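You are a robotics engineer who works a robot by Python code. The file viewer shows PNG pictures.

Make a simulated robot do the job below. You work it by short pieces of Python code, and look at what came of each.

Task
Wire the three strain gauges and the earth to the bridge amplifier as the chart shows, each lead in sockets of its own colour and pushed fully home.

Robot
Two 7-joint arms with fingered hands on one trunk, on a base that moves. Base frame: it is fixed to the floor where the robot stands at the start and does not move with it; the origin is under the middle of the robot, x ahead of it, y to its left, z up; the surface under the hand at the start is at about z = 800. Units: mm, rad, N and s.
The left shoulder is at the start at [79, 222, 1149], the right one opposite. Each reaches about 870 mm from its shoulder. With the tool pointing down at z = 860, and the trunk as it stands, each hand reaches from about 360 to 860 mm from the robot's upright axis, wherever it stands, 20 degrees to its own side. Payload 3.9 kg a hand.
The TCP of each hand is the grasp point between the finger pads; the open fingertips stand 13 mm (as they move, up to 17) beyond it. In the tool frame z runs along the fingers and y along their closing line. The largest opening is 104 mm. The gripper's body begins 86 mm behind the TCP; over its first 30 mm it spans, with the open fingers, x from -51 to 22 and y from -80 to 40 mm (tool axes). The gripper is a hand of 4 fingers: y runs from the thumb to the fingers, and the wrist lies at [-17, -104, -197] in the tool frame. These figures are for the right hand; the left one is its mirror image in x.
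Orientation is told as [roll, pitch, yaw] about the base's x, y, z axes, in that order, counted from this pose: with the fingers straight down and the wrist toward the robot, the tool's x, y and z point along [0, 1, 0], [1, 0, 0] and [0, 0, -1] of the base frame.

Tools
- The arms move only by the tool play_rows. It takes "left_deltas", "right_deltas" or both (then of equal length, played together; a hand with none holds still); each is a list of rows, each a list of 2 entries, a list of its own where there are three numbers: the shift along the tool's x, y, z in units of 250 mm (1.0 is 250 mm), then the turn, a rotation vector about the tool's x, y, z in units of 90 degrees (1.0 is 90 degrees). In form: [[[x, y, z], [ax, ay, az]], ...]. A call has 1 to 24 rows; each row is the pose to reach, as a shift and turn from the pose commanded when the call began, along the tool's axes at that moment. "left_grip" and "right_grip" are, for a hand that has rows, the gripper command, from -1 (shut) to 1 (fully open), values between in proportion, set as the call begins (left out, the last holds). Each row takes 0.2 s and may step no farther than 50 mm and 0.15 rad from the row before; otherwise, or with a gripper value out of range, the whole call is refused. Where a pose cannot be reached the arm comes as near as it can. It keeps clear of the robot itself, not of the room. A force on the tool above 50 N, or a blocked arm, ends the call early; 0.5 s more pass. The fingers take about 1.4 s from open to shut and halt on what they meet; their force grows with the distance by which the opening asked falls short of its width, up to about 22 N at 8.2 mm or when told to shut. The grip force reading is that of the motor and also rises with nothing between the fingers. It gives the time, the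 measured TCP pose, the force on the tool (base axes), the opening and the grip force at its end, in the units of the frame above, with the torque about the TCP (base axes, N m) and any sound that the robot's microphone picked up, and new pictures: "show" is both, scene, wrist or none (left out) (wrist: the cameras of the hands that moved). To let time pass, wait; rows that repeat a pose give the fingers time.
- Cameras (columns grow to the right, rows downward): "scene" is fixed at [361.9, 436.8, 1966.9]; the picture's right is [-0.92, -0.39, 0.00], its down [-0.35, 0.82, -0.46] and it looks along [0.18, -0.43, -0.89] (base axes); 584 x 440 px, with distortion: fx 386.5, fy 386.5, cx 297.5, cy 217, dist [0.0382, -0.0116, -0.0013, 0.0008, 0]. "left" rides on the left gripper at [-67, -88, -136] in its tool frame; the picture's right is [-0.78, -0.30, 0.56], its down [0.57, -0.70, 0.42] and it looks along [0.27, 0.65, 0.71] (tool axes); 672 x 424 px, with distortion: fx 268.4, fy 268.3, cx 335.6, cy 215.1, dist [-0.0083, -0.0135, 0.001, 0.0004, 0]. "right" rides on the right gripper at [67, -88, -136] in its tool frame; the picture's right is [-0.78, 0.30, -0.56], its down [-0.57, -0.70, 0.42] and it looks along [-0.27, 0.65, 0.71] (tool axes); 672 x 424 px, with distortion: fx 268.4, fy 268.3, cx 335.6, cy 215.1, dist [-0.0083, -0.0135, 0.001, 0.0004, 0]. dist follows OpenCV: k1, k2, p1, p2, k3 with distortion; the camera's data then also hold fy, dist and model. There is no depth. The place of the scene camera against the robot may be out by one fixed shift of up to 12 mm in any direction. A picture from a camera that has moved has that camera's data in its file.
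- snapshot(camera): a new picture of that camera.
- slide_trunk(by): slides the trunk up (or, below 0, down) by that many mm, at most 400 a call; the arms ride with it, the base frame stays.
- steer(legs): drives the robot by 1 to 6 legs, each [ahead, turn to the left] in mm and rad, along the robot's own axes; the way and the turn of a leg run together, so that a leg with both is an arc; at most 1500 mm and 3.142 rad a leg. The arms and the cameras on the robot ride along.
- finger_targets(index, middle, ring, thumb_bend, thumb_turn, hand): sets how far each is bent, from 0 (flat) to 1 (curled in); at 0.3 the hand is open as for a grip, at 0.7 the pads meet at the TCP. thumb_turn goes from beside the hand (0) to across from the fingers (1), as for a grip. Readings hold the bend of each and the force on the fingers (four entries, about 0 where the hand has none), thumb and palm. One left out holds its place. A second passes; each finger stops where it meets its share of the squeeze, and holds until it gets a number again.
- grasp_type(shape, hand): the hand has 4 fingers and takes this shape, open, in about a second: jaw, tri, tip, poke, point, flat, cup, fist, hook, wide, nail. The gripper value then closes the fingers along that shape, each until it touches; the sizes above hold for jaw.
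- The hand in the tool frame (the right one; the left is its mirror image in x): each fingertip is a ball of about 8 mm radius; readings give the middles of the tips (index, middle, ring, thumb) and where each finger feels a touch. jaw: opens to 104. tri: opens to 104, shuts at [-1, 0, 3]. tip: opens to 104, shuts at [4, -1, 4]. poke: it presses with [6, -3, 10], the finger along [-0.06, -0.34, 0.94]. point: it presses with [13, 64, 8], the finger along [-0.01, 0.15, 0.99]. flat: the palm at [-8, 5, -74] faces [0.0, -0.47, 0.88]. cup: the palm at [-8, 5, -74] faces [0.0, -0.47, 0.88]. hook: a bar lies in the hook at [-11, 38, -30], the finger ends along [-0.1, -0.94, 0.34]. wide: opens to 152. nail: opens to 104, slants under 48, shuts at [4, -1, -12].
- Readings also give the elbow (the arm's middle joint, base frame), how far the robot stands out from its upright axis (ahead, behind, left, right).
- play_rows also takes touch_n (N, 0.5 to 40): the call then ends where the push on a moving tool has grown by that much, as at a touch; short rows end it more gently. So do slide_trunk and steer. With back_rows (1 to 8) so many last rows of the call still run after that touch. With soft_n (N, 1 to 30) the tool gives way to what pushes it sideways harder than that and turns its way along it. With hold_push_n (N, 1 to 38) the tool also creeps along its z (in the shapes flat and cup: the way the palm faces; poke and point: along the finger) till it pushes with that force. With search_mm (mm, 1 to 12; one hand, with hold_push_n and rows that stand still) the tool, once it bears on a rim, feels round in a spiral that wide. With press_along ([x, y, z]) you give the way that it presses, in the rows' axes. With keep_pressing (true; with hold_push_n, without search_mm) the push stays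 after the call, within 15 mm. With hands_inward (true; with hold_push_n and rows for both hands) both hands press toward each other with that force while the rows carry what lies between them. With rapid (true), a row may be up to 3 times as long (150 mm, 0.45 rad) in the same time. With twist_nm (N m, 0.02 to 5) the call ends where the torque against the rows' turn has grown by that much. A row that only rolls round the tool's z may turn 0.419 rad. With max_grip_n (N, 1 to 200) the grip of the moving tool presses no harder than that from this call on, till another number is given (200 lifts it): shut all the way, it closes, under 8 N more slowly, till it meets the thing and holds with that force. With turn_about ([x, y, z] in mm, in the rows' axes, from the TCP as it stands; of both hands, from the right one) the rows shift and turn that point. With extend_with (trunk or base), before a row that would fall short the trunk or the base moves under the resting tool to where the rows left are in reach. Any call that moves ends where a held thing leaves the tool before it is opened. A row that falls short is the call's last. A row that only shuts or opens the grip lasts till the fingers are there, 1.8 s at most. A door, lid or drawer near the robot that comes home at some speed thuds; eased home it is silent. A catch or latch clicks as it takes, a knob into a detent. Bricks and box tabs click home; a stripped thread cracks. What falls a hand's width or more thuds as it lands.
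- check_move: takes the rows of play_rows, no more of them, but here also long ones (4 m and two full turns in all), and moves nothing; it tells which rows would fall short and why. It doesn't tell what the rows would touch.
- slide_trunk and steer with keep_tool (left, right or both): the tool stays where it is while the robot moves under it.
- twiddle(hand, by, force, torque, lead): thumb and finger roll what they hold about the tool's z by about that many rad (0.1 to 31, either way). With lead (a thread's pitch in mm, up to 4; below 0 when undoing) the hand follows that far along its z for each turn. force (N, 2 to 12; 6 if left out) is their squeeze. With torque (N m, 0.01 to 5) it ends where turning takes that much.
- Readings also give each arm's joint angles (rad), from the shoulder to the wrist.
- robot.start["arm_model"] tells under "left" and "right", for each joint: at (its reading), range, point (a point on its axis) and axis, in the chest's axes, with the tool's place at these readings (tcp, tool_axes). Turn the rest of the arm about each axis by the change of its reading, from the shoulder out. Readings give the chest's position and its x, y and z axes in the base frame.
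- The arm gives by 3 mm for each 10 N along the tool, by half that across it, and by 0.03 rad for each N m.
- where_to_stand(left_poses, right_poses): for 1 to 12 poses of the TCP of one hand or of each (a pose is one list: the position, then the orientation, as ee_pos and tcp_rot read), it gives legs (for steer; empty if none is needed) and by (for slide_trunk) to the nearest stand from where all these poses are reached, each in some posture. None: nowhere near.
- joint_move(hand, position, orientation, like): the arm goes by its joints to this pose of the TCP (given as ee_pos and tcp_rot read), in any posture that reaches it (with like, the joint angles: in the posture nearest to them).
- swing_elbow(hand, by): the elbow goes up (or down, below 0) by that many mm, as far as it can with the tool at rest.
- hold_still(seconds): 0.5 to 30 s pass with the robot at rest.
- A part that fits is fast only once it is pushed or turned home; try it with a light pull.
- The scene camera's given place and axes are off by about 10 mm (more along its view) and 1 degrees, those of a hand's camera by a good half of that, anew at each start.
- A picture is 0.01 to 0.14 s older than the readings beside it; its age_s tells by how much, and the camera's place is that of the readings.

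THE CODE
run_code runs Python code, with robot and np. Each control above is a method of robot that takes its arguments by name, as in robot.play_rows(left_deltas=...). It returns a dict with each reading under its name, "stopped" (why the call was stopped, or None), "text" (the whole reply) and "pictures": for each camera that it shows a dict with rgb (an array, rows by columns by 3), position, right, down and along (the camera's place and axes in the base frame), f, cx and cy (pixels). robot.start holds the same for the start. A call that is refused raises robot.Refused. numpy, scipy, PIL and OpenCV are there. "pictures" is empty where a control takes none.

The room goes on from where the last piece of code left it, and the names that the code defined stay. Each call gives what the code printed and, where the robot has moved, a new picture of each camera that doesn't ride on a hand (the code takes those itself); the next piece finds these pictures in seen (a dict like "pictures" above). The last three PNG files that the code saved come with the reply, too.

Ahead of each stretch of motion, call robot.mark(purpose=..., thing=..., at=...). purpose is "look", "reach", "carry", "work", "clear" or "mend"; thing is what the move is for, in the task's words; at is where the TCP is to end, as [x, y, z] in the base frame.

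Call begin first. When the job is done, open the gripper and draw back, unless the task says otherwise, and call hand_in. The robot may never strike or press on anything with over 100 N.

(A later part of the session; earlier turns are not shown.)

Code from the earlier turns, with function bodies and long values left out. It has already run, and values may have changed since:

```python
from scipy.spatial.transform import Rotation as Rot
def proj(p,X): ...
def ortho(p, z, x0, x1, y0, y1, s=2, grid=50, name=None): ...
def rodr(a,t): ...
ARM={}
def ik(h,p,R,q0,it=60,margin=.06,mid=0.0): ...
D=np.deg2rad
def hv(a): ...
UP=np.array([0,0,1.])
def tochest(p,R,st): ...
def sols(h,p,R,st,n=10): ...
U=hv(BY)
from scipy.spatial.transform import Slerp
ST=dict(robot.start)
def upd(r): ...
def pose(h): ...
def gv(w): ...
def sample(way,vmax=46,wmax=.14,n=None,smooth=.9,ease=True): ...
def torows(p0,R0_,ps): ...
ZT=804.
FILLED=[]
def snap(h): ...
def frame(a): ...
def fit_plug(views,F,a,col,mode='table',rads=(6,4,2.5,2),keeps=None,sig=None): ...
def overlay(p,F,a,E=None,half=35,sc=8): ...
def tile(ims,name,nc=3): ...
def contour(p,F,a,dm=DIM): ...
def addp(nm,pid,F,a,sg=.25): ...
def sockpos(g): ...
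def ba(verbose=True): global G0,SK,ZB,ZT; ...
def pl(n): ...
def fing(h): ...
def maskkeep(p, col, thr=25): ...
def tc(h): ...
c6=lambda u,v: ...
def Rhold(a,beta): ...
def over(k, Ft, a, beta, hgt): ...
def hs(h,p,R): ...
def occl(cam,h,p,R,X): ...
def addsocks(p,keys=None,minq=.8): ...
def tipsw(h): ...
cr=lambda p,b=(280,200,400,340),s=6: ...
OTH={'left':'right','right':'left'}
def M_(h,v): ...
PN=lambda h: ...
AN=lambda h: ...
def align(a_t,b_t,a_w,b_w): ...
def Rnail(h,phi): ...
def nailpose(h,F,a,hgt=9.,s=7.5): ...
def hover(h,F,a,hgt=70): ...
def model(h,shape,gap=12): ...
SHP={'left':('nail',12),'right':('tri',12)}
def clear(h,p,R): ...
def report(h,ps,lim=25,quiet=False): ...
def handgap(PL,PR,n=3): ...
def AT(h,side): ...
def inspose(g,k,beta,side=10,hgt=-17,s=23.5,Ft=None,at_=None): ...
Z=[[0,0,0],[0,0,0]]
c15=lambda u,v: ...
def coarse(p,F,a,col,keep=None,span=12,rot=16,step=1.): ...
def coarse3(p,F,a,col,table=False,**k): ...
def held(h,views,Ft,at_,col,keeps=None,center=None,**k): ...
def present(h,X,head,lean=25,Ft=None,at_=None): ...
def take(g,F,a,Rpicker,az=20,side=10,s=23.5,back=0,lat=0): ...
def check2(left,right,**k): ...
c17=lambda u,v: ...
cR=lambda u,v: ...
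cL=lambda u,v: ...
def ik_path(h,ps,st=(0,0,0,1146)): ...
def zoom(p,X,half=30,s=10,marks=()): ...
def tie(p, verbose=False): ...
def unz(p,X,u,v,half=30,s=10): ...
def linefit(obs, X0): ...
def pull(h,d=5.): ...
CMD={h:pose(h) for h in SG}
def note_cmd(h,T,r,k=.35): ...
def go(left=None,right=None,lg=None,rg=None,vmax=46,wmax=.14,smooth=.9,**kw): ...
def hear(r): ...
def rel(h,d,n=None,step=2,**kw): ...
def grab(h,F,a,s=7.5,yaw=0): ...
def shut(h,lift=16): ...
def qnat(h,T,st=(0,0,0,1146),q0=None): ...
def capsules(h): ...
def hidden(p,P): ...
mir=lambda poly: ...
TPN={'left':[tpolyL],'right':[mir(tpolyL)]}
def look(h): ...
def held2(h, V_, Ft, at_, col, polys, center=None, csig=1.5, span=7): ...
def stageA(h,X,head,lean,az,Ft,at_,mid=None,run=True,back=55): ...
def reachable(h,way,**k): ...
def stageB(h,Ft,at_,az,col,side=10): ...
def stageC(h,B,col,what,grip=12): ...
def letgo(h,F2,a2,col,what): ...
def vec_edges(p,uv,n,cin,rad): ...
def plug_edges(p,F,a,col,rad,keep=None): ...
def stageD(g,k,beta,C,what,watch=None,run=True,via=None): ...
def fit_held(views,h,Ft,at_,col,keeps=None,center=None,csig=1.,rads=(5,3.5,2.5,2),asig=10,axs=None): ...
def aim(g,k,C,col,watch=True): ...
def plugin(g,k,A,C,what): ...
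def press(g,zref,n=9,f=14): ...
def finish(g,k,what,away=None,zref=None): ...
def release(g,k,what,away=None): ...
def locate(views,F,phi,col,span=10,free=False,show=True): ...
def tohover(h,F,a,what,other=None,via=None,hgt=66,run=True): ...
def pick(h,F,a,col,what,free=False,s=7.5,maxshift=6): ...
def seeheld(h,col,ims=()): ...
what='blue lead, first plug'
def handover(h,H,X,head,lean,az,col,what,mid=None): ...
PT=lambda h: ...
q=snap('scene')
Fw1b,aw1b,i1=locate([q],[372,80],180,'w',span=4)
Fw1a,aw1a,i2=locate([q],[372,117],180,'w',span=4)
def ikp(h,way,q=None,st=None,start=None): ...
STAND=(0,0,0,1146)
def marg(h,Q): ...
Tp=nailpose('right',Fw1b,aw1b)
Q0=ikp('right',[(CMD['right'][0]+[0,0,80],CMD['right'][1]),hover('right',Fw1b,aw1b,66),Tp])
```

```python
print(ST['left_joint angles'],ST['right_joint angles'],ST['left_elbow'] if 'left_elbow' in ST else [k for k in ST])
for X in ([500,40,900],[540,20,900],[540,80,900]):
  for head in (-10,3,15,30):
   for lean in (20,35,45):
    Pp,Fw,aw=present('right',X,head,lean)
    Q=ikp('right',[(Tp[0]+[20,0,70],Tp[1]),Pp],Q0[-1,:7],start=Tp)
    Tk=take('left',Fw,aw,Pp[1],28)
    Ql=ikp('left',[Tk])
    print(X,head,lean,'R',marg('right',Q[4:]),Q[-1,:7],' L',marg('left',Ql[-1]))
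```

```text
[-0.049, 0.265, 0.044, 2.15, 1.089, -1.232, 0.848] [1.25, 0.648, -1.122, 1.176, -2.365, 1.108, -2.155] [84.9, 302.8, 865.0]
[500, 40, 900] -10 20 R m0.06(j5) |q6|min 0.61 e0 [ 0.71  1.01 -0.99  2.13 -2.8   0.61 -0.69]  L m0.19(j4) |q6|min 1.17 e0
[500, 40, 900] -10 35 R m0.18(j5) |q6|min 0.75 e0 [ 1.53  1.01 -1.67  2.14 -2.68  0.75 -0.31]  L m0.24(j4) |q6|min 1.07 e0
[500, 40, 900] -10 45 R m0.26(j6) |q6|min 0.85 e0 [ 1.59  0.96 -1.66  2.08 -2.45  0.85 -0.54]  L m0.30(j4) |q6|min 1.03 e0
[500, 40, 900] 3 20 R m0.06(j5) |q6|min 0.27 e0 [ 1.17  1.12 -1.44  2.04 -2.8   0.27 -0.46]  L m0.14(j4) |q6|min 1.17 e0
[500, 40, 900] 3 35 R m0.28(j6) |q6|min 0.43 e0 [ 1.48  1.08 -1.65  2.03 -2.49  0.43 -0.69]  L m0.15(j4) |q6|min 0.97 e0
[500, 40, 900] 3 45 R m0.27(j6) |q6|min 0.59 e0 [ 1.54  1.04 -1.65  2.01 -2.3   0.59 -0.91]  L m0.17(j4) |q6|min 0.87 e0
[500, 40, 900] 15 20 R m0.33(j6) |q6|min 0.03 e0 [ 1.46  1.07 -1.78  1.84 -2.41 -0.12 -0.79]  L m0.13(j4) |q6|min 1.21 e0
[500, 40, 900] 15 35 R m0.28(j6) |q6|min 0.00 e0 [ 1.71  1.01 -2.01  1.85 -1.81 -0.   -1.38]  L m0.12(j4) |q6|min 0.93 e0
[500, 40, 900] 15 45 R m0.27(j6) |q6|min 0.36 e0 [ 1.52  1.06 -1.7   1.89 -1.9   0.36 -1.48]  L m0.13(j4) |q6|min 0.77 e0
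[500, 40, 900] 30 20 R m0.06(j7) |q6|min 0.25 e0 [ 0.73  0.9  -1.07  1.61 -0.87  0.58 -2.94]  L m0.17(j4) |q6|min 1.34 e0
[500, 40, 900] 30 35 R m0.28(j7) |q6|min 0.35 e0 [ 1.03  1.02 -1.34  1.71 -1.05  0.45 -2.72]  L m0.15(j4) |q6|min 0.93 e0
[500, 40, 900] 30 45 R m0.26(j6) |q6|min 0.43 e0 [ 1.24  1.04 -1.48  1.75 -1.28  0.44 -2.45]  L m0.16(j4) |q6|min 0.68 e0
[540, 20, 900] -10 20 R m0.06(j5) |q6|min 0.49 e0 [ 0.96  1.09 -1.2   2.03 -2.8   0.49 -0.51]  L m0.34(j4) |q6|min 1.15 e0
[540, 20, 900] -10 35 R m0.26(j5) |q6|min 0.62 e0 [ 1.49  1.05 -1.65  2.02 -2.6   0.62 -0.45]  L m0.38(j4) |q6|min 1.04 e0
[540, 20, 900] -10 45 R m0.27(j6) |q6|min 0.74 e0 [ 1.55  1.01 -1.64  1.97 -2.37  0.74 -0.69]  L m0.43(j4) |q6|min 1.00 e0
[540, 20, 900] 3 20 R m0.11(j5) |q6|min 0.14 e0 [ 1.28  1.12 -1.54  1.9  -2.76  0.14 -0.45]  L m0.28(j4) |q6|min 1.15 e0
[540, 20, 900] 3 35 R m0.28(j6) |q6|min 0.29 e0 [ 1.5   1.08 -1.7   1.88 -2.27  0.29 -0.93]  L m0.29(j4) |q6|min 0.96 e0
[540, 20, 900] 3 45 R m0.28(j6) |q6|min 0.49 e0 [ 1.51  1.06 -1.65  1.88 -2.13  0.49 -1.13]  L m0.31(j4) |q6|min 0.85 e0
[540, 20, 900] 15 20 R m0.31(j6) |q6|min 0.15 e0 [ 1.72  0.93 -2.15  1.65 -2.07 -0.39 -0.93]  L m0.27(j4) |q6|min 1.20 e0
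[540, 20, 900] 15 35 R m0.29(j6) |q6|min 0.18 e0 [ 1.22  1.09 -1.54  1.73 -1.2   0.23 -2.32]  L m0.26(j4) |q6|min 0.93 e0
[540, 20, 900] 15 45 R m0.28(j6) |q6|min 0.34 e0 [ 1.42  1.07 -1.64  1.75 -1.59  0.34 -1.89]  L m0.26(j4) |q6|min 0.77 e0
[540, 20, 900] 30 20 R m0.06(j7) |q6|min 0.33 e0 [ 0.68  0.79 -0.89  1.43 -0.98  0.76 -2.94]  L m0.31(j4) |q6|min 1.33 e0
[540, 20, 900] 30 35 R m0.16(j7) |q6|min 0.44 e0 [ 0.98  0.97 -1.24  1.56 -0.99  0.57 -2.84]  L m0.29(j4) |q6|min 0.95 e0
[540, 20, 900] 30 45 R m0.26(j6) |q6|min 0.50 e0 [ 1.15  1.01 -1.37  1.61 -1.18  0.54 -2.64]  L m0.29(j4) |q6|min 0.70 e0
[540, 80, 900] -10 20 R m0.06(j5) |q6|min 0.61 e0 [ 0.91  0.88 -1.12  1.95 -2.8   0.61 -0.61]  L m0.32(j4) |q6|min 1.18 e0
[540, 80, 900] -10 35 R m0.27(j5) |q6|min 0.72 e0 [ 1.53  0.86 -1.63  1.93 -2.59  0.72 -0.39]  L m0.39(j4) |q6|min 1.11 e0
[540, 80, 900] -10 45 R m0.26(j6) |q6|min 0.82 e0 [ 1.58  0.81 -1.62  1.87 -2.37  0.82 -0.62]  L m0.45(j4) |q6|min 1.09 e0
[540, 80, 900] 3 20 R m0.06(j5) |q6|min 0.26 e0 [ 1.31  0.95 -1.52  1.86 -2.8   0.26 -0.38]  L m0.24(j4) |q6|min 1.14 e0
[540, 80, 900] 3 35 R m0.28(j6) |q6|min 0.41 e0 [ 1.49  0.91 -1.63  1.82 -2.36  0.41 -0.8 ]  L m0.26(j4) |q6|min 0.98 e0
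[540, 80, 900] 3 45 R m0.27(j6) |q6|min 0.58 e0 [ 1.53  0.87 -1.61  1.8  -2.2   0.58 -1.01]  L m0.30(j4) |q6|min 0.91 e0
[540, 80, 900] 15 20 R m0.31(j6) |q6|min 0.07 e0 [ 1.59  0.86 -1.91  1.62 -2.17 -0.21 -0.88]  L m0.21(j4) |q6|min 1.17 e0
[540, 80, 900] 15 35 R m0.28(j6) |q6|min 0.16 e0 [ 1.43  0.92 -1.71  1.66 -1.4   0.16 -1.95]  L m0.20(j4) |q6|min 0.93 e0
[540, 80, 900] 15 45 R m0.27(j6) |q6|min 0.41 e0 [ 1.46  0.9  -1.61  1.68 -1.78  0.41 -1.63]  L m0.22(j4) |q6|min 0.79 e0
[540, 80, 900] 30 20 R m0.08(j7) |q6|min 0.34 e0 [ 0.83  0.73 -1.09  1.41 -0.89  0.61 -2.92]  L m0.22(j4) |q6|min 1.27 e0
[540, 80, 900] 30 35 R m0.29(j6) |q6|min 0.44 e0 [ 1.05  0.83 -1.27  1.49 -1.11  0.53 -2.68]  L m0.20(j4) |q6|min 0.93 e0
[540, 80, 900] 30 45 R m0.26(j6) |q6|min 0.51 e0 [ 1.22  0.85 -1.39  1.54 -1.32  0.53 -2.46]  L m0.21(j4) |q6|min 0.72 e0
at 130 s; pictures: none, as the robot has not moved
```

```python
p,R=CMD['right']
Hh=hover('right',Fw1b,aw1b,66);sl=Slerp([0,1],Rot.from_matrix([R,Hh[1]]))
away=[(p+[-45,10,115],sl(.05).as_matrix())]
print(finish('right','1b',what,away))
q=snap('scene');qr=snap('right')
tile([cr(q,(170,150,430,410),4)],'o.png',1);tile([cr(qr,(0,0,672,424),1)],'p.png',1)
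```

```text
pull: rose 1.4 F [-0.1, 0.45, -5.06]
right bend [0.62, 0.61, 0.95, 0.6, 1.0] ff [0.0, 0.1, 0.0, 0.0, 2.7, 0.1] tips [7.7, 19.5, 3.8] [-0.2, -20.4, 1.8] touch [None, None, None, [2.2, -38.8, -15.4]] gap 24.8 F [2.18, 0.66, -1.46]
right t 134.8 stop: None p [669.7, -58.6, 1000.8] F [0.5, 0.2, 0.1] T [0.0, 0.01, 0.0] gap 23.1 grip 0.1 ff [0.1, 0.0, 0.0, 0.1, 0.1, 0.1] q [1.41, 0.787, -1.061, 1.435, -2.248, 1.414, -2.051]
   err [-1.45 -1.02  2.43] [-0.04 -0.35  0.24]
True
at 135 s; pictures: scene, o.png, p.png
```

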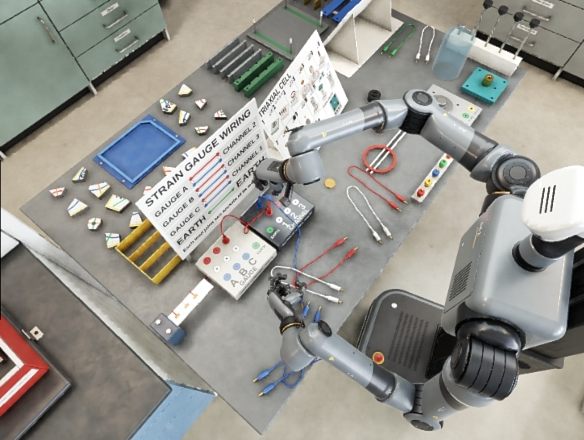

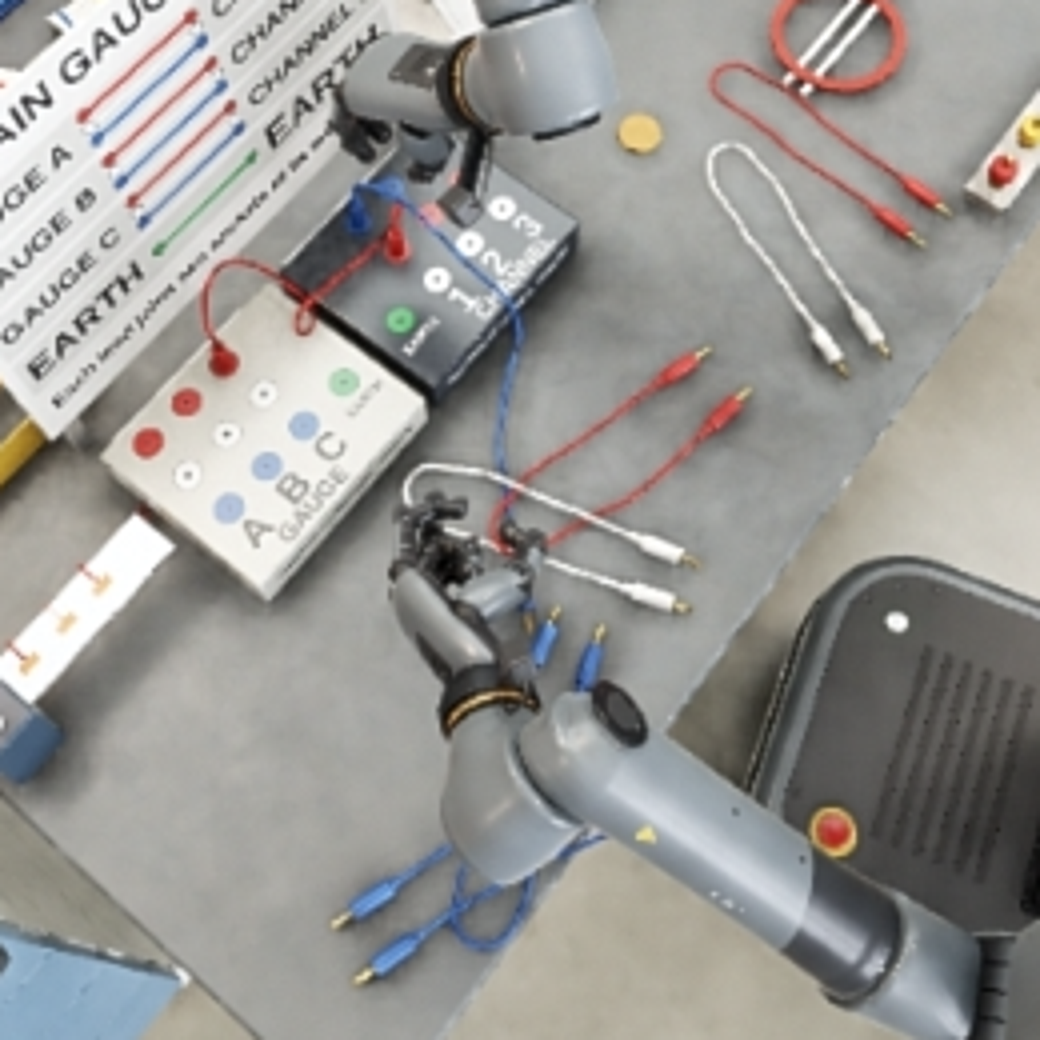

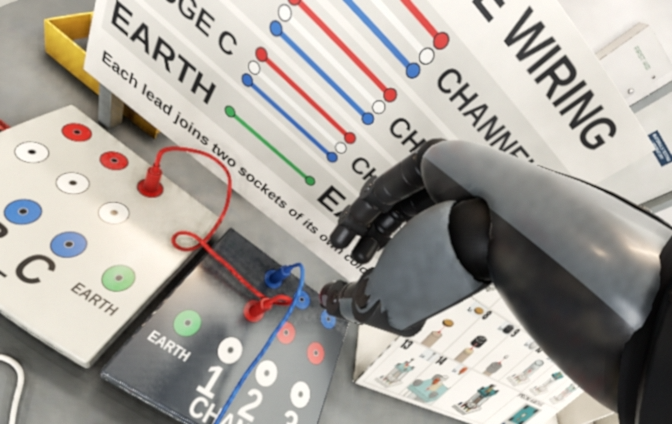

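```python
def release(g,k,what,away=None,gap=15):
    FILLED.append(k) if k not in FILLED else None
    p,R=pose(g);CMD[g]=(p+[0,0,1.5],R);away=away or [(p+[0,0,100]-60*U,R)]
    robot.mark(purpose='clear',thing=what,at=away[-1][0].tolist())
    r=upd(robot.play_rows(**{g+'_deltas':[Z],g+'_grip':gv(gap)}));fing(g)
    go(**{g:[(p+[0,0,50],R)]+away},vmax=42,smooth=.6);return True
def roles(picker):
    for h,s in ((picker,'nail'),(OTH[picker],'tri')):
        if SHP[h][0]!=s: upd(robot.grasp_type(shape=s,hand=h));SHP[h]=(s,104)
X=[530,50,900];Pp,Fw,aw=present('right',X,-8,35)
Tk=take('left',Fw,aw,Pp[1],28,back=55,lat=12);print(Tk[0])
wait=(Tk[0]+[20,210,10],Tk[1]);what='white lead, first plug'
sv=dict(SHP);SHP['left']=('tri',60)
tohover('right',Fw1b,aw1b,what,other=[wait],run=False);SHP.update(sv)
r=robot.check_move(left_deltas=torows(*CMD['left'],[wait,wait,wait]),right_deltas=torows(*CMD['right'],[CMD['right'],hover('right',Fw1b,aw1b,66),nailpose('right',Fw1b,aw1b)]));print(r['text'])
print(ikp('left',[wait])[-1])
```

```text
[540.6  104.2  961.75]
left 13 rows {}
right 13 rows {}
hands (106.0, 'itip', 'cam') 7
['every row is in reach']
right 1 rows {'table': (1.0, 'itip', 0)}
other hand at pick [(142.1, 'tn1', 'wrist')]
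every row is in reach
left fingertips at the last pose, as now bent (base frame): [[570.0, 307.0, 992.0], [561.0, 351.0, 1000.0], [568.0, 371.0, 995.0], [542.0, 330.0, 973.0]]
right fingertips at the last pose, as now bent (base frame): [[386.0, 60.0, 791.0], [367.0, 63.0, 791.0], [353.0, 92.0, 849.0], [385.0, 99.0, 792.0]]
[ 0.23  0.61  0.4   1.8   1.57 -1.45 -0.24  0.  ]
at 135 s; pictures: scene
```

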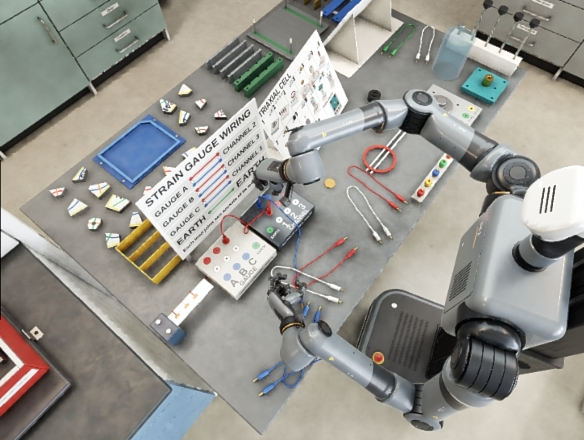

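```python
def tohover(h,F,a,what,other=None,via=None,hgt=66,run=True):
    sv=dict(SHP);SHP[h]=('nail',24);Hh=hover(h,F,a,hgt);g=OTH[h];SHP[g]=('tri',25);W={h:(via or [])+[Hh],g:other or [CMD[g]]}
    check2(W['left'],W['right']);T=nailpose(h,F,a);report(h,[T]);print('other hand at pick',handgap(*((T,W[g][-1]) if h=='left' else (W[g][-1],T)),1))
    if not run: SHP.update(sv);return
    kw={}
    if abs(ST[h+'_finger_gap']-23)>3: kw[h[0]+'g']=gv(23)
    if other and abs(ST[g+'_finger_gap']-26)>4: kw[g[0]+'g']=gv(26)
    robot.mark(purpose='reach',thing=what,at=T[0].tolist());go(**{x:W[x] for x in W if x==h or other},**kw)
wait=(Tk[0]+[20,170,10],Tk[1])
robot.mark(purpose='reach',thing=what,at=nailpose('right',Fw1b,aw1b)[0].tolist())
roles('right')
tohover('right',Fw1b,aw1b,what,other=[wait])
V_=snap('right');F1,a1,ims=locate([V_],Fw1b,180,'w',span=8)
tile(ims+[cr(V_,(0,0,672,424),1)],'o.png')
```

```text
left 13 rows {}
right 13 rows {}
hands (82.9, 'cam', 'wrist') 9
['every row is in reach']
right 1 rows {'table': (1.0, 'itip', 0)}
other hand at pick [(115.4, 'cam', 'wrist')]
left t 140.5 stop: None p [561.1, 273.0, 970.9] F [0.4, 0.4, 0.1] T [-0.02, -0.03, -0.01] gap 23.9 grip 0.1 ff [0.0, 0.0, 0.1, 0.1, 0.1, 0.1] q [0.213, 0.574, 0.339, 1.901, 1.504, -1.389, -0.157]
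   err [ 0.5  -1.2  -0.85] [-0.16  0.18  0.09]
right t 140.5 stop: None p [370.5, 97.4, 851.5] F [0.0, -0.7, -0.2] T [0.0, 0.01, 0.03] gap 22.4 grip 0.1 ff [0.0, 0.0, 0.1, 0.1, 0.1, 0.0] q [1.745, 0.068, -1.728, 1.237, -1.276, 1.794, 0.045]
   err [-0.48  1.29 -1.47] [-0.16 -0.2   0.11]
plug [379.36  80.77 805.17] phi 178.6 tilt -0.0 q 0.72
at 140 s; pictures: scene, o.png
```

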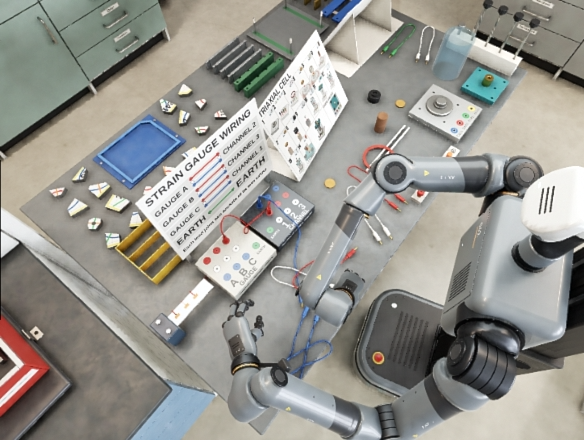

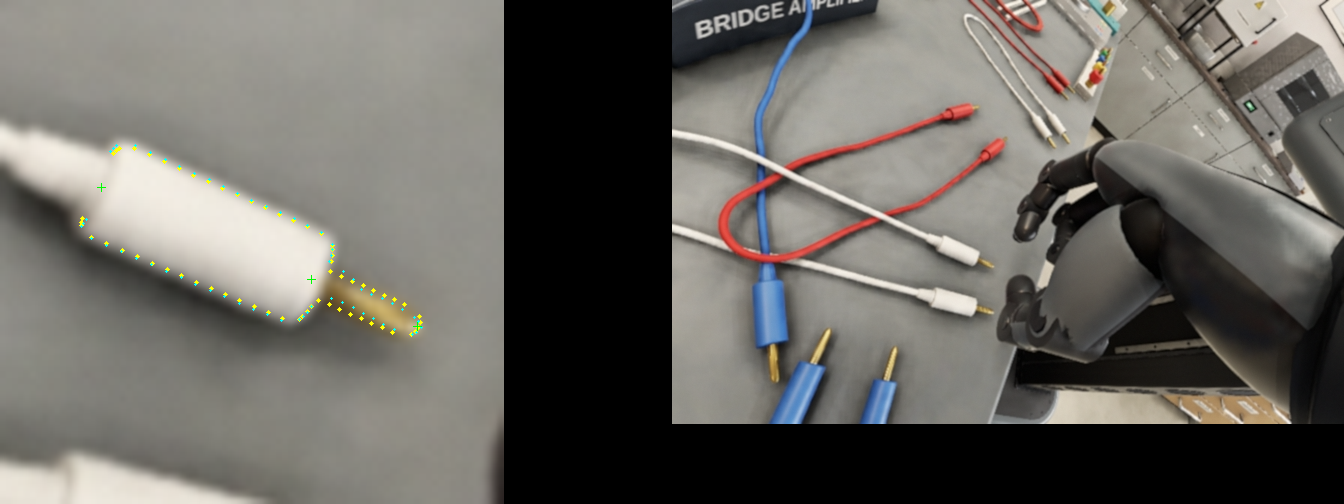

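```python
H=pick('right',F1,a1,'w',what)
```

```text
plug [379.37  80.79 805.17] phi 178.5 tilt -0.0 q 0.77
right t 141.7 stop: None p [383.0, 81.5, 802.9] F [0.7, -0.3, 7.8] T [0.29, -0.05, 0.01] gap 22.4 grip 0.0 ff [0.0, 0.0, 0.0, 0.0, 7.4, 0.1] q [1.66, 0.066, -1.796, 1.197, -1.325, 1.714, 0.033]
   err [0.87 0.57 2.93] [ 0.62 -0.37 -0.06]
right t 142.7 stop: stopped in row 2 (right hand): the force on the tool changed by as much as was asked; the commanded pose now lies on the row's line, as far along as the tool got p [382.7, 81.6, 803.1] F [0.0, -0.5, 1.6] T [0.04, 0.0, 0.0] gap 23.5 grip 0.0 ff [0.1, 0.1, 0.0, 0.0, 1.6, 0.0] q [1.662, 0.07, -1.794, 1.203, -1.323, 1.714, 0.037]
  !! ["stopped in row 2 (right hand): the force on the tool changed by as much as was asked; the commanded pose now lies on the row's line, as far along as the tool got"]
right bend [0.72, 0.93, 0.95, 0.5, 1.0] ff [0.1, 0.1, 0.0, 0.0, 1.6, 0.0] tips [8.8, 18.5, -11.3] [0.1, -20.8, -12.7] touch [None, None, None, [-1.6, -35.3, -7.8]] gap 23.5 F [2.18, 0.66, -1.46]
(array([387.16,  61.49, 814.18]), array([387.29, 101.72, 816.07])) aim [386.87  80.6  805.17]
right t 145.1 stop: None p [382.8, 81.5, 802.6] F [-0.7, 0.7, 3.4] T [0.05, 0.0, 0.0] gap 4.3 grip 5.2 ff [5.7, 0.0, 0.1, 0.1, 7.0, 0.0] q [1.66, 0.068, -1.796, 1.201, -1.323, 1.714, 0.035]
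right bend [0.75, 1.0, 1.0, 0.5, 1.0] ff [5.7, 0.0, 0.1, 0.1, 7.0, 0.0] tips [7.5, 6.9, -12.2] [0.4, -14.7, -13.0] touch [[2.8, 1.9, -4.9], None, None, [0.0, -8.5, -4.3]] gap 4.3 F [-0.26, 1.25, 3.2]
right t 145.9 stop: None p [382.3, 80.6, 817.1] F [-0.2, 0.7, -0.8] T [0.05, -0.01, 0.0] gap 3.2 grip 5.1 ff [5.2, 0.1, 0.0, 0.1, 5.6, 0.0] q [1.682, 0.089, -1.777, 1.229, -1.311, 1.733, 0.044]
right bend [0.75, 1.0, 1.0, 0.5, 1.0] ff [5.2, 0.1, 0.0, 0.1, 5.6, 0.0] tips [7.8, 7.1, -10.8] [0.2, -14.6, -12.2] touch [[3.1, 2.6, -3.5], None, None, [1.4, -8.7, -4.4]] gap 3.2 F [-0.26, 1.25, 3.2]
held F [-0.69 -5.72 -6.17] a [-0.96  0.26  0.11] tip [-17.02  -1.38  -4.35] theta 6.4 side 14.8 grip s 4.0
at 146 s; pictures: scene, o.png
```

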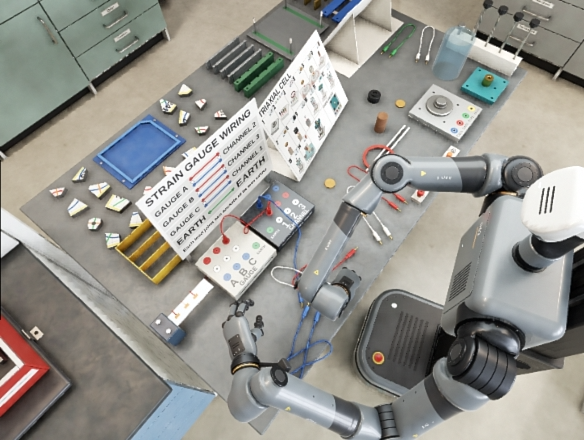

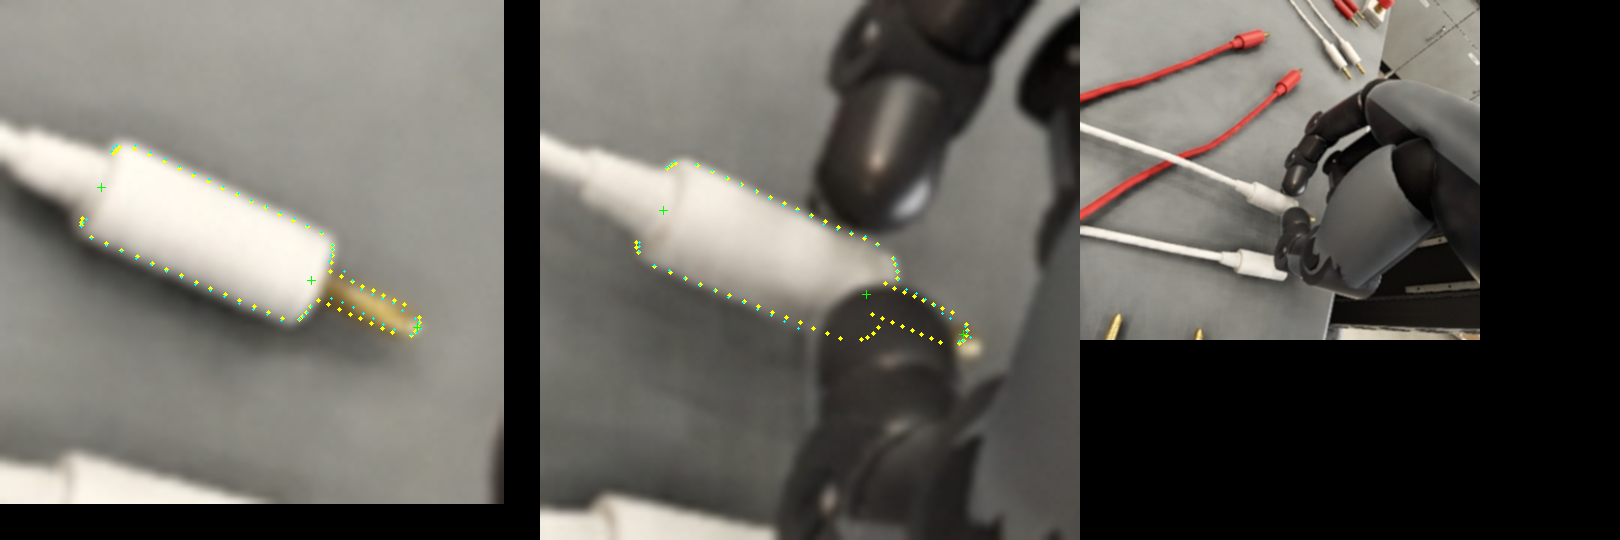

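```python
V_=look('right')
P=pose('right');Fw_=P[0]+P[1]@H[0]
print(proj(V_[1],Fw_))
tile([cr(V_[0],(280,200,400,320),6),cr(V_[1],(0,0,672,424),1)],'o.png')
```

```text
[674.79 388.85]
at 146 s; pictures: o.png
```

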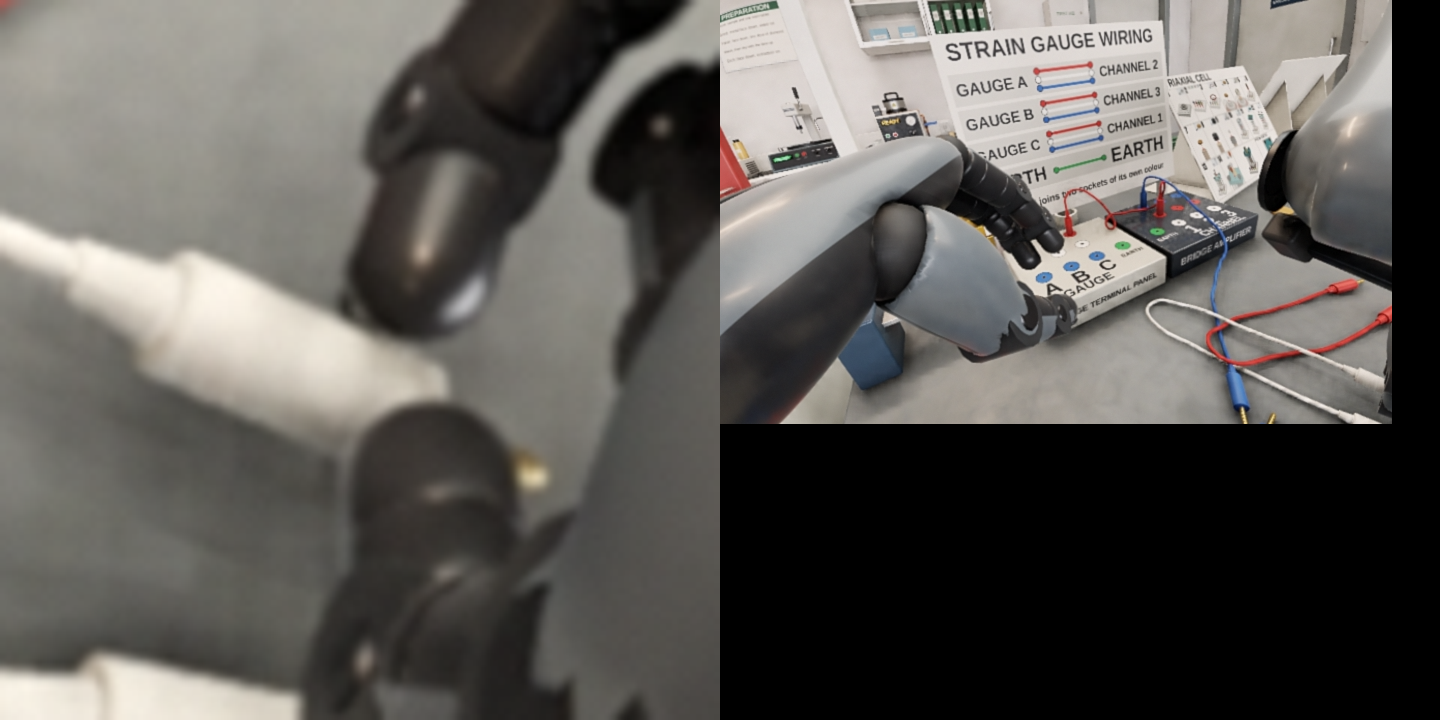

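```python
def tcen(h):
    t=[x for x in ST[h+'_finger touch']] if h+'_finger touch' in ST else None
    return t
print([k for k in ST if k.startswith('right')])
V_=snap('right');V_['hp']=pose('right')
Ft,at_,im2=held('right',[V_],[-2,-2,-3.],[-.96,.26,.1],'w',[TPN['right']],np.array([2.3,-3,-4.]),csig=1)
tile(im2,'o.png')
H=(Ft,at_)
W=stageA('right',X,-8,35,28,*H,run=False)
```

```text
['right_ee_pos', 'right_tcp_rot', 'right_contact_force', 'right_wrist_torque', 'right_finger_gap', 'right_grip_force', 'right_shape', 'right_bend', 'right_finger forces', 'right_fingertips', 'right_joint angles', 'right_elbow', 'right_mean force', "right joints allow a turn about the tool's z of", 'right_touch']
held F [ 1.67 -4.29 -3.13] a [-0.93  0.31  0.19] tip [-14.18   0.95   0.09] theta 11.5 side 18.0 grip s 0.4
left 14 rows {}
right 14 rows {}
hands (51.6, 'tn1', 'tip_') 13
['every row is in reach']
at 146 s; pictures: scene, o.png
```

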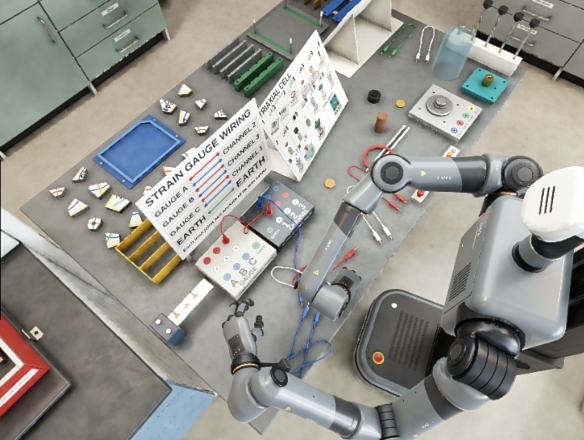

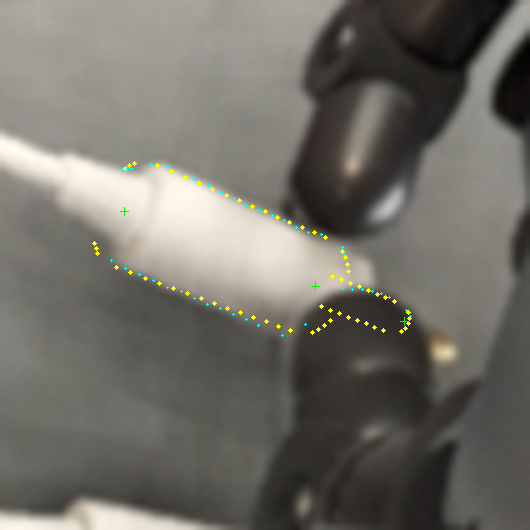

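```python
H=(Ft+5*at_,at_)
H2=handover('right',H,X,-8,35,28,'w',what)
```

```text
left 14 rows {}
right 14 rows {}
hands (47.3, 'tn1', 'tip_') 13
['every row is in reach']
left t 147.9 stop: stopped in row 8 (right hand): the held thing left the tool; the commanded pose is now the measured one p [551.4, 196.5, 967.4] F [-0.7, 0.0, 0.3] T [-0.03, 0.03, 0.01] gap 23.9 grip 0.1 ff [0.1, 0.0, 0.0, 0.0, 0.0, 0.1] q [0.18, 0.501, 0.192, 2.056, 1.381, -1.29, -0.061]
   err [10.23 92.55  5.53] [-0.01  1.34  1.53]
right t 147.9 stop: stopped in row 8 (right hand): the held thing left the tool; the commanded pose is now the measured one p [463.0, 68.2, 889.7] F [-0.5, -0.6, 0.7] T [0.03, -0.01, 0.04] gap 0.0 grip 4.6 ff [0.1, 0.0, 0.1, 0.0, 0.0, 0.1] q [1.862, 0.476, -1.73, 1.689, -1.681, 1.415, -0.26]
   err [-70.93  15.78 -10.11] [-17.87  18.48 -38.84]
  !! ['heard: thud', 'stopped in row 8 (right hand): the held thing left the tool; the commanded pose is now the measured one']
right bend [0.77, 1.0, 1.0, 0.52, 1.0] ff [0.1, 0.0, 0.1, 0.0, 0.0, 0.1] tips [7.4, 0.8, -12.1] [-0.1, -10.0, -14.0] touch [[3.1, 2.6, -3.5], None, None, [1.4, -8.7, -4.4]] gap 0.0 F [-0.26, 1.25, 3.2]
at 148 s; pictures: scene
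```

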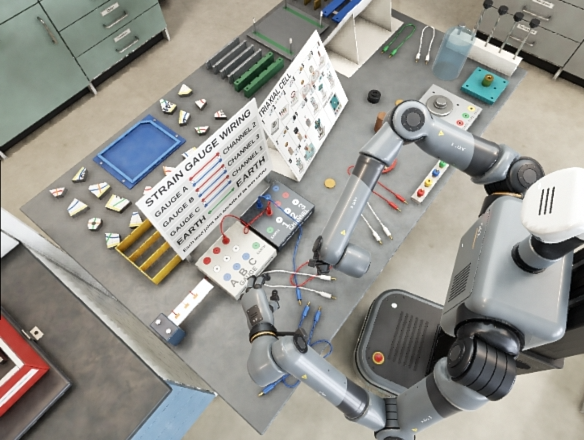

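```python
CMD['left']=pose('left');CMD['right']=pose('right')
q=snap('scene');ql=snap('left');qr=snap('right')
ortho(q,ZT+5,280,720,-200,300,2,50,'p.png')
tile([cr(ql,(0,0,672,424),1),cr(qr,(0,0,672,424),1)],'o.png',1)
```

```text
at 148 s; pictures: p.png, o.png
```

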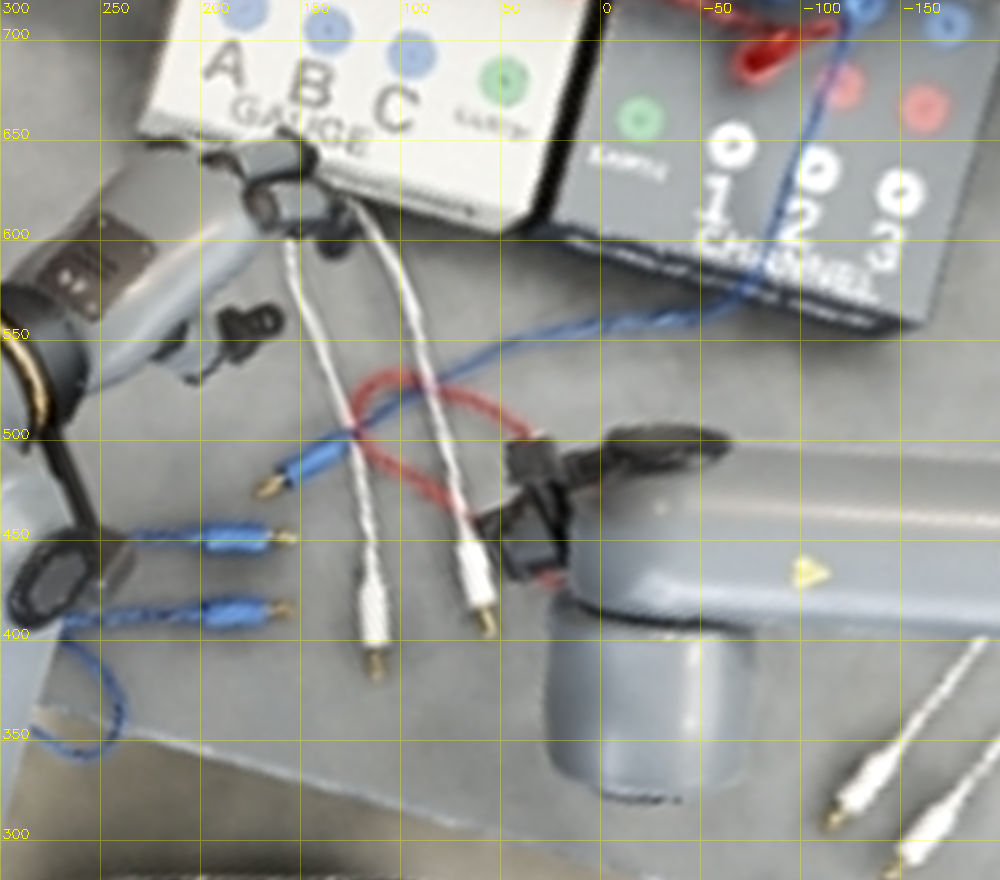

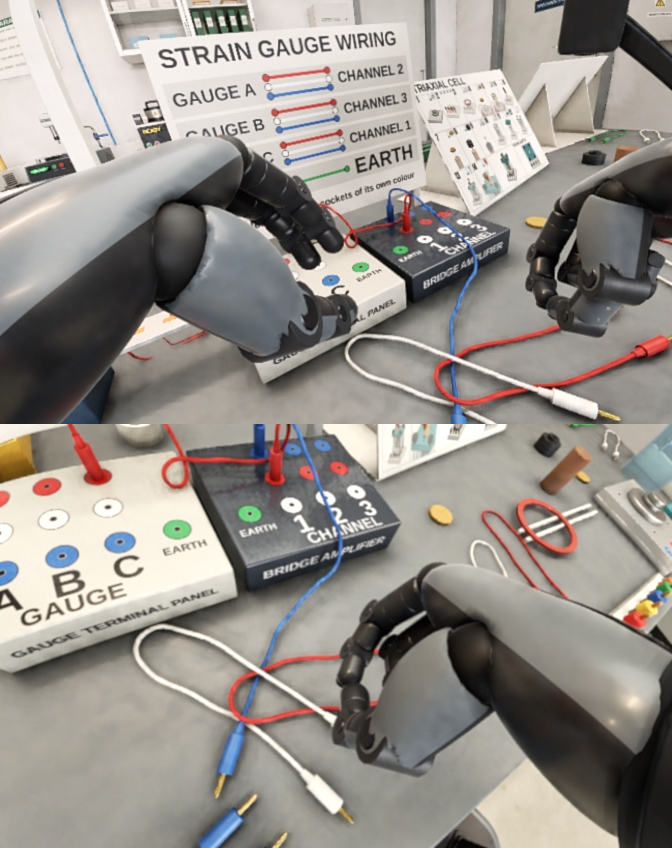

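```python
Xm,N=model('right','nail',23)
for x,n in zip(Xm,N):
    if x[2]+x[3]>-22: print(n,x)
Fw1b,aw1b,i1=locate([q,ql],[417,60],-168,'w',span=4)
Fw1a,aw1a,i2=locate([qr,q],[397,112],-177,'w',span=6)
tile(i1+i2,'o.png')
```

```text
itip [  8.3   18.55 -12.     7.75]
idip [  9.5   34.25 -20.     9.5 ]
ttip [  1.1  -19.95 -12.5    7.75]
tip_ [  1.   -38.25 -20.    11.  ]
plug [417.91  59.12 805.17] phi -171.4 tilt -0.0 q 0.83
plug [398.03 112.42 805.17] phi -176.8 tilt -0.0 q 0.77
at 148 s; pictures: o.png
```

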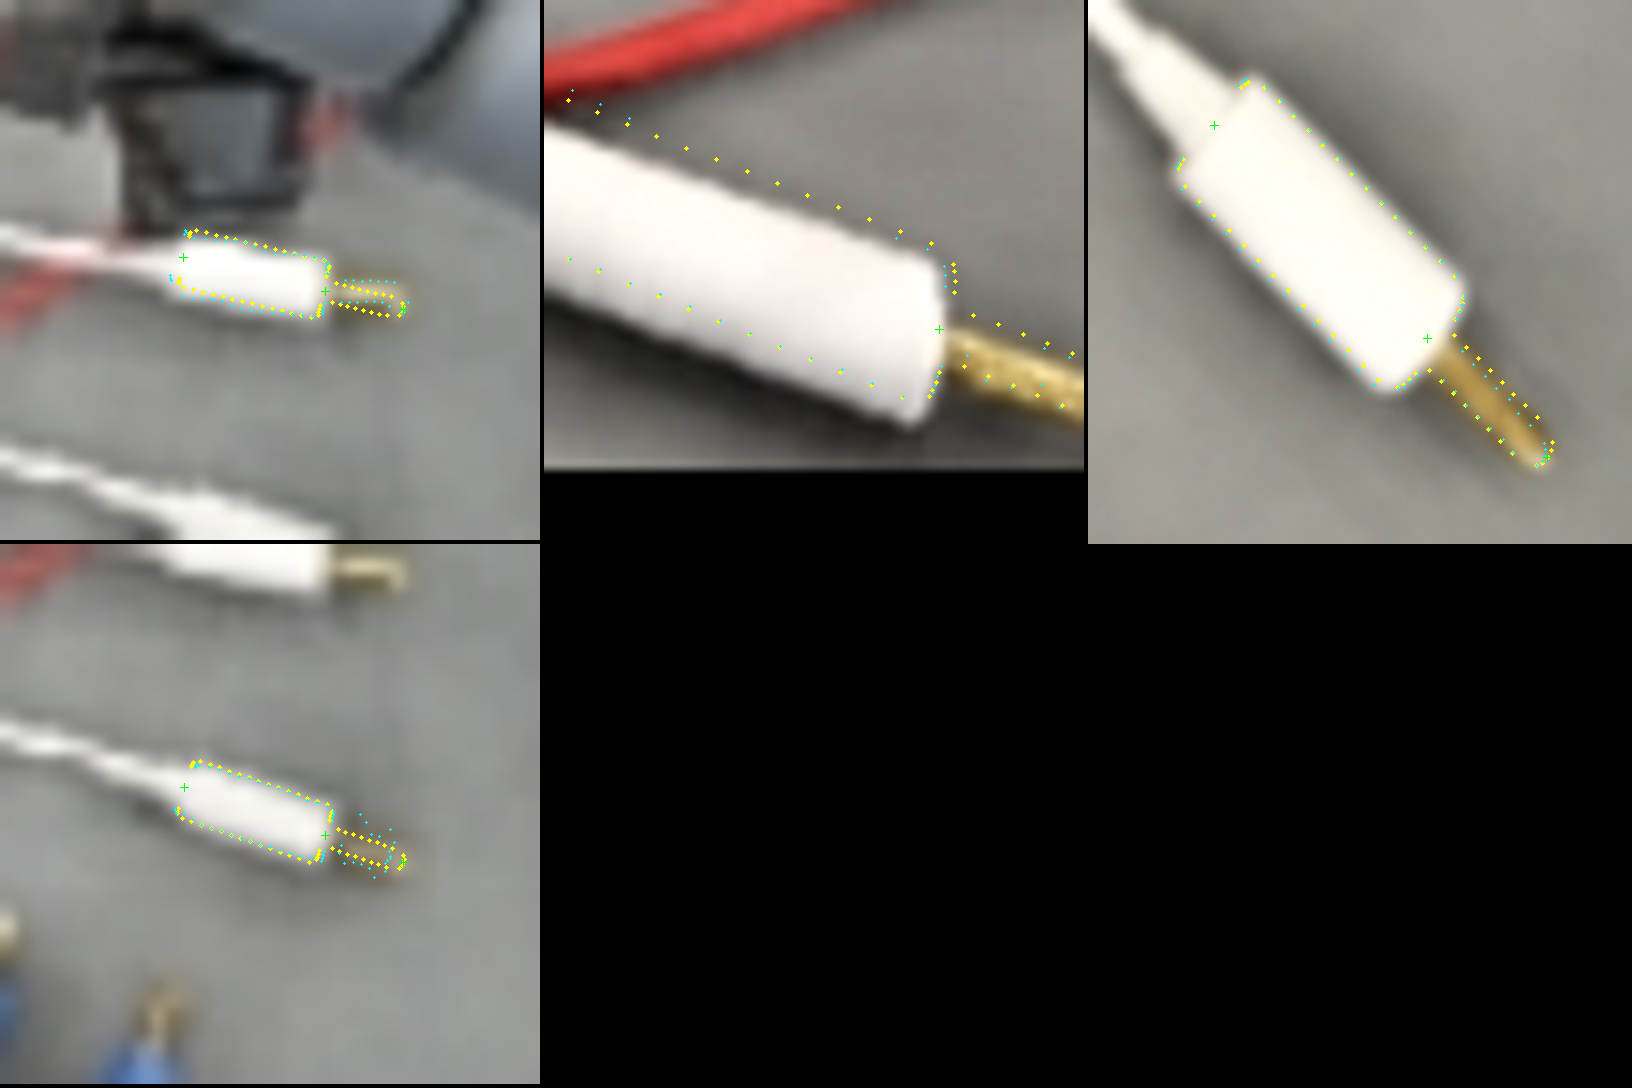

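```python
def foot(h,F,a,others,s=7.5,yaw=0):
    p,R=nailpose(h,F,a,9,s);Xm,N=model(h,'nail',23)
    if yaw: G=p+R@PN(h);R=rodr(UP,D(yaw))@R;p=G-R@PN(h)
    X_=Xm[:,:3]@R.T+p;out=[]
    for F2,a2 in others:
        t=np.clip((X_-F2)@a2,-30,0);d=np.linalg.norm(X_-(F2+t[:,None]*a2),axis=1)-6-Xm[:,3];out.append((round(float(d.min()),1),N[d.argmin()]))
    print('footprint',out);return out
def grab(h,F,a,s=7.5,yaw=0):
    T=nailpose(h,F,a,20,s)
    if yaw: G=T[0]+T[1]@PN(h);R=rodr(UP,D(yaw))@T[1];T=(G-R@PN(h),R)
    go(**{h:[(T[0]+[0,0,16],T[1]),T]},vmax=28,smooth=.5)
    e=T[0]-pose(h)[0];rel(h,[e[0]*.5,e[1]*.5,-16],step=3.2,touch_n=2.5);fing(h);print(tipsw(h),'aim',F-s*a)
    zt=np.array(tipsw(h))[:,2].mean()-ZT;print('tips above table',round(zt,1));return zt<11.5
def pick(h,F,a,col,what,free=False,s=7.5,maxshift=6,yaw=0):
    V_=snap(h);F1,a1,ims=locate([V_],F,np.rad2deg(np.arctan2(a[1],a[0])),col,span=8,free=free)
    if np.linalg.norm((F1-F)[:2])>maxshift: tile(ims+[cr(V_,(0,0,672,424),1)],'o.png');print('MOVED, stop');return None
    if not grab(h,F1,a1,s,yaw): tile(ims+[cr(snap(h),(0,0,672,424),1)],'o.png');print('TOO HIGH');return None
    shut(h);return seeheld(h,col,ims)
Fw1b=np.array([417.5,59.5,805.2]);aw1b=hv(-167)
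foot('right',Fw1b,aw1b,[(Fw1a,aw1a)])
tohover('right',Fw1b,aw1b,what,run=False)
```

```text
footprint [(1.5, 'tip_')]
left 5 rows {}
right 5 rows {}
hands (34.9, 'cam', 'wrist') 4
['every row is in reach']
right 1 rows {'table': (1.0, 'itip', 0)}
other hand at pick [(44.1, 'tn1', 'cam')]
at 148 s; pictures: scene
```

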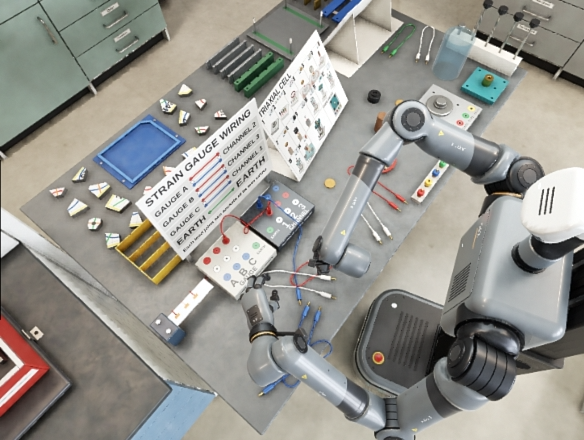

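```python
robot.mark(purpose='mend',thing=what,at=nailpose('right',Fw1b,aw1b)[0].tolist())
SHP['right']=('nail',22)
go(right=[hover('right',Fw1b,aw1b,62)],rg=gv(21.5),vmax=30)
print(ST['right_finger_gap'])
V_=snap('right');F1,a1,ims=locate([V_],Fw1b,-167,'w',span=8)
tile(ims+[cr(V_,(0,0,672,424),1)],'o.png');foot('right',F1,a1,[(Fw1a,aw1a)])
```

```text
right t 149.4 stop: None p [405.4, 72.7, 849.2] F [0.0, 0.2, 0.5] T [0.0, -0.04, 0.0] gap 21.5 grip 0.0 ff [0.0, 0.0, 0.0, 0.0, 0.0, 0.1] q [1.773, 0.148, -1.763, 1.309, -1.395, 1.751, -0.188]
   err [-0.26 -1.13  0.23] [-0.    0.06  0.28]
21.5
plug [417.49  56.72 805.17] phi -165.6 tilt -0.0 q 0.51
footprint [(3.7, 'tip_')]
at 149 s; pictures: scene, o.png
```

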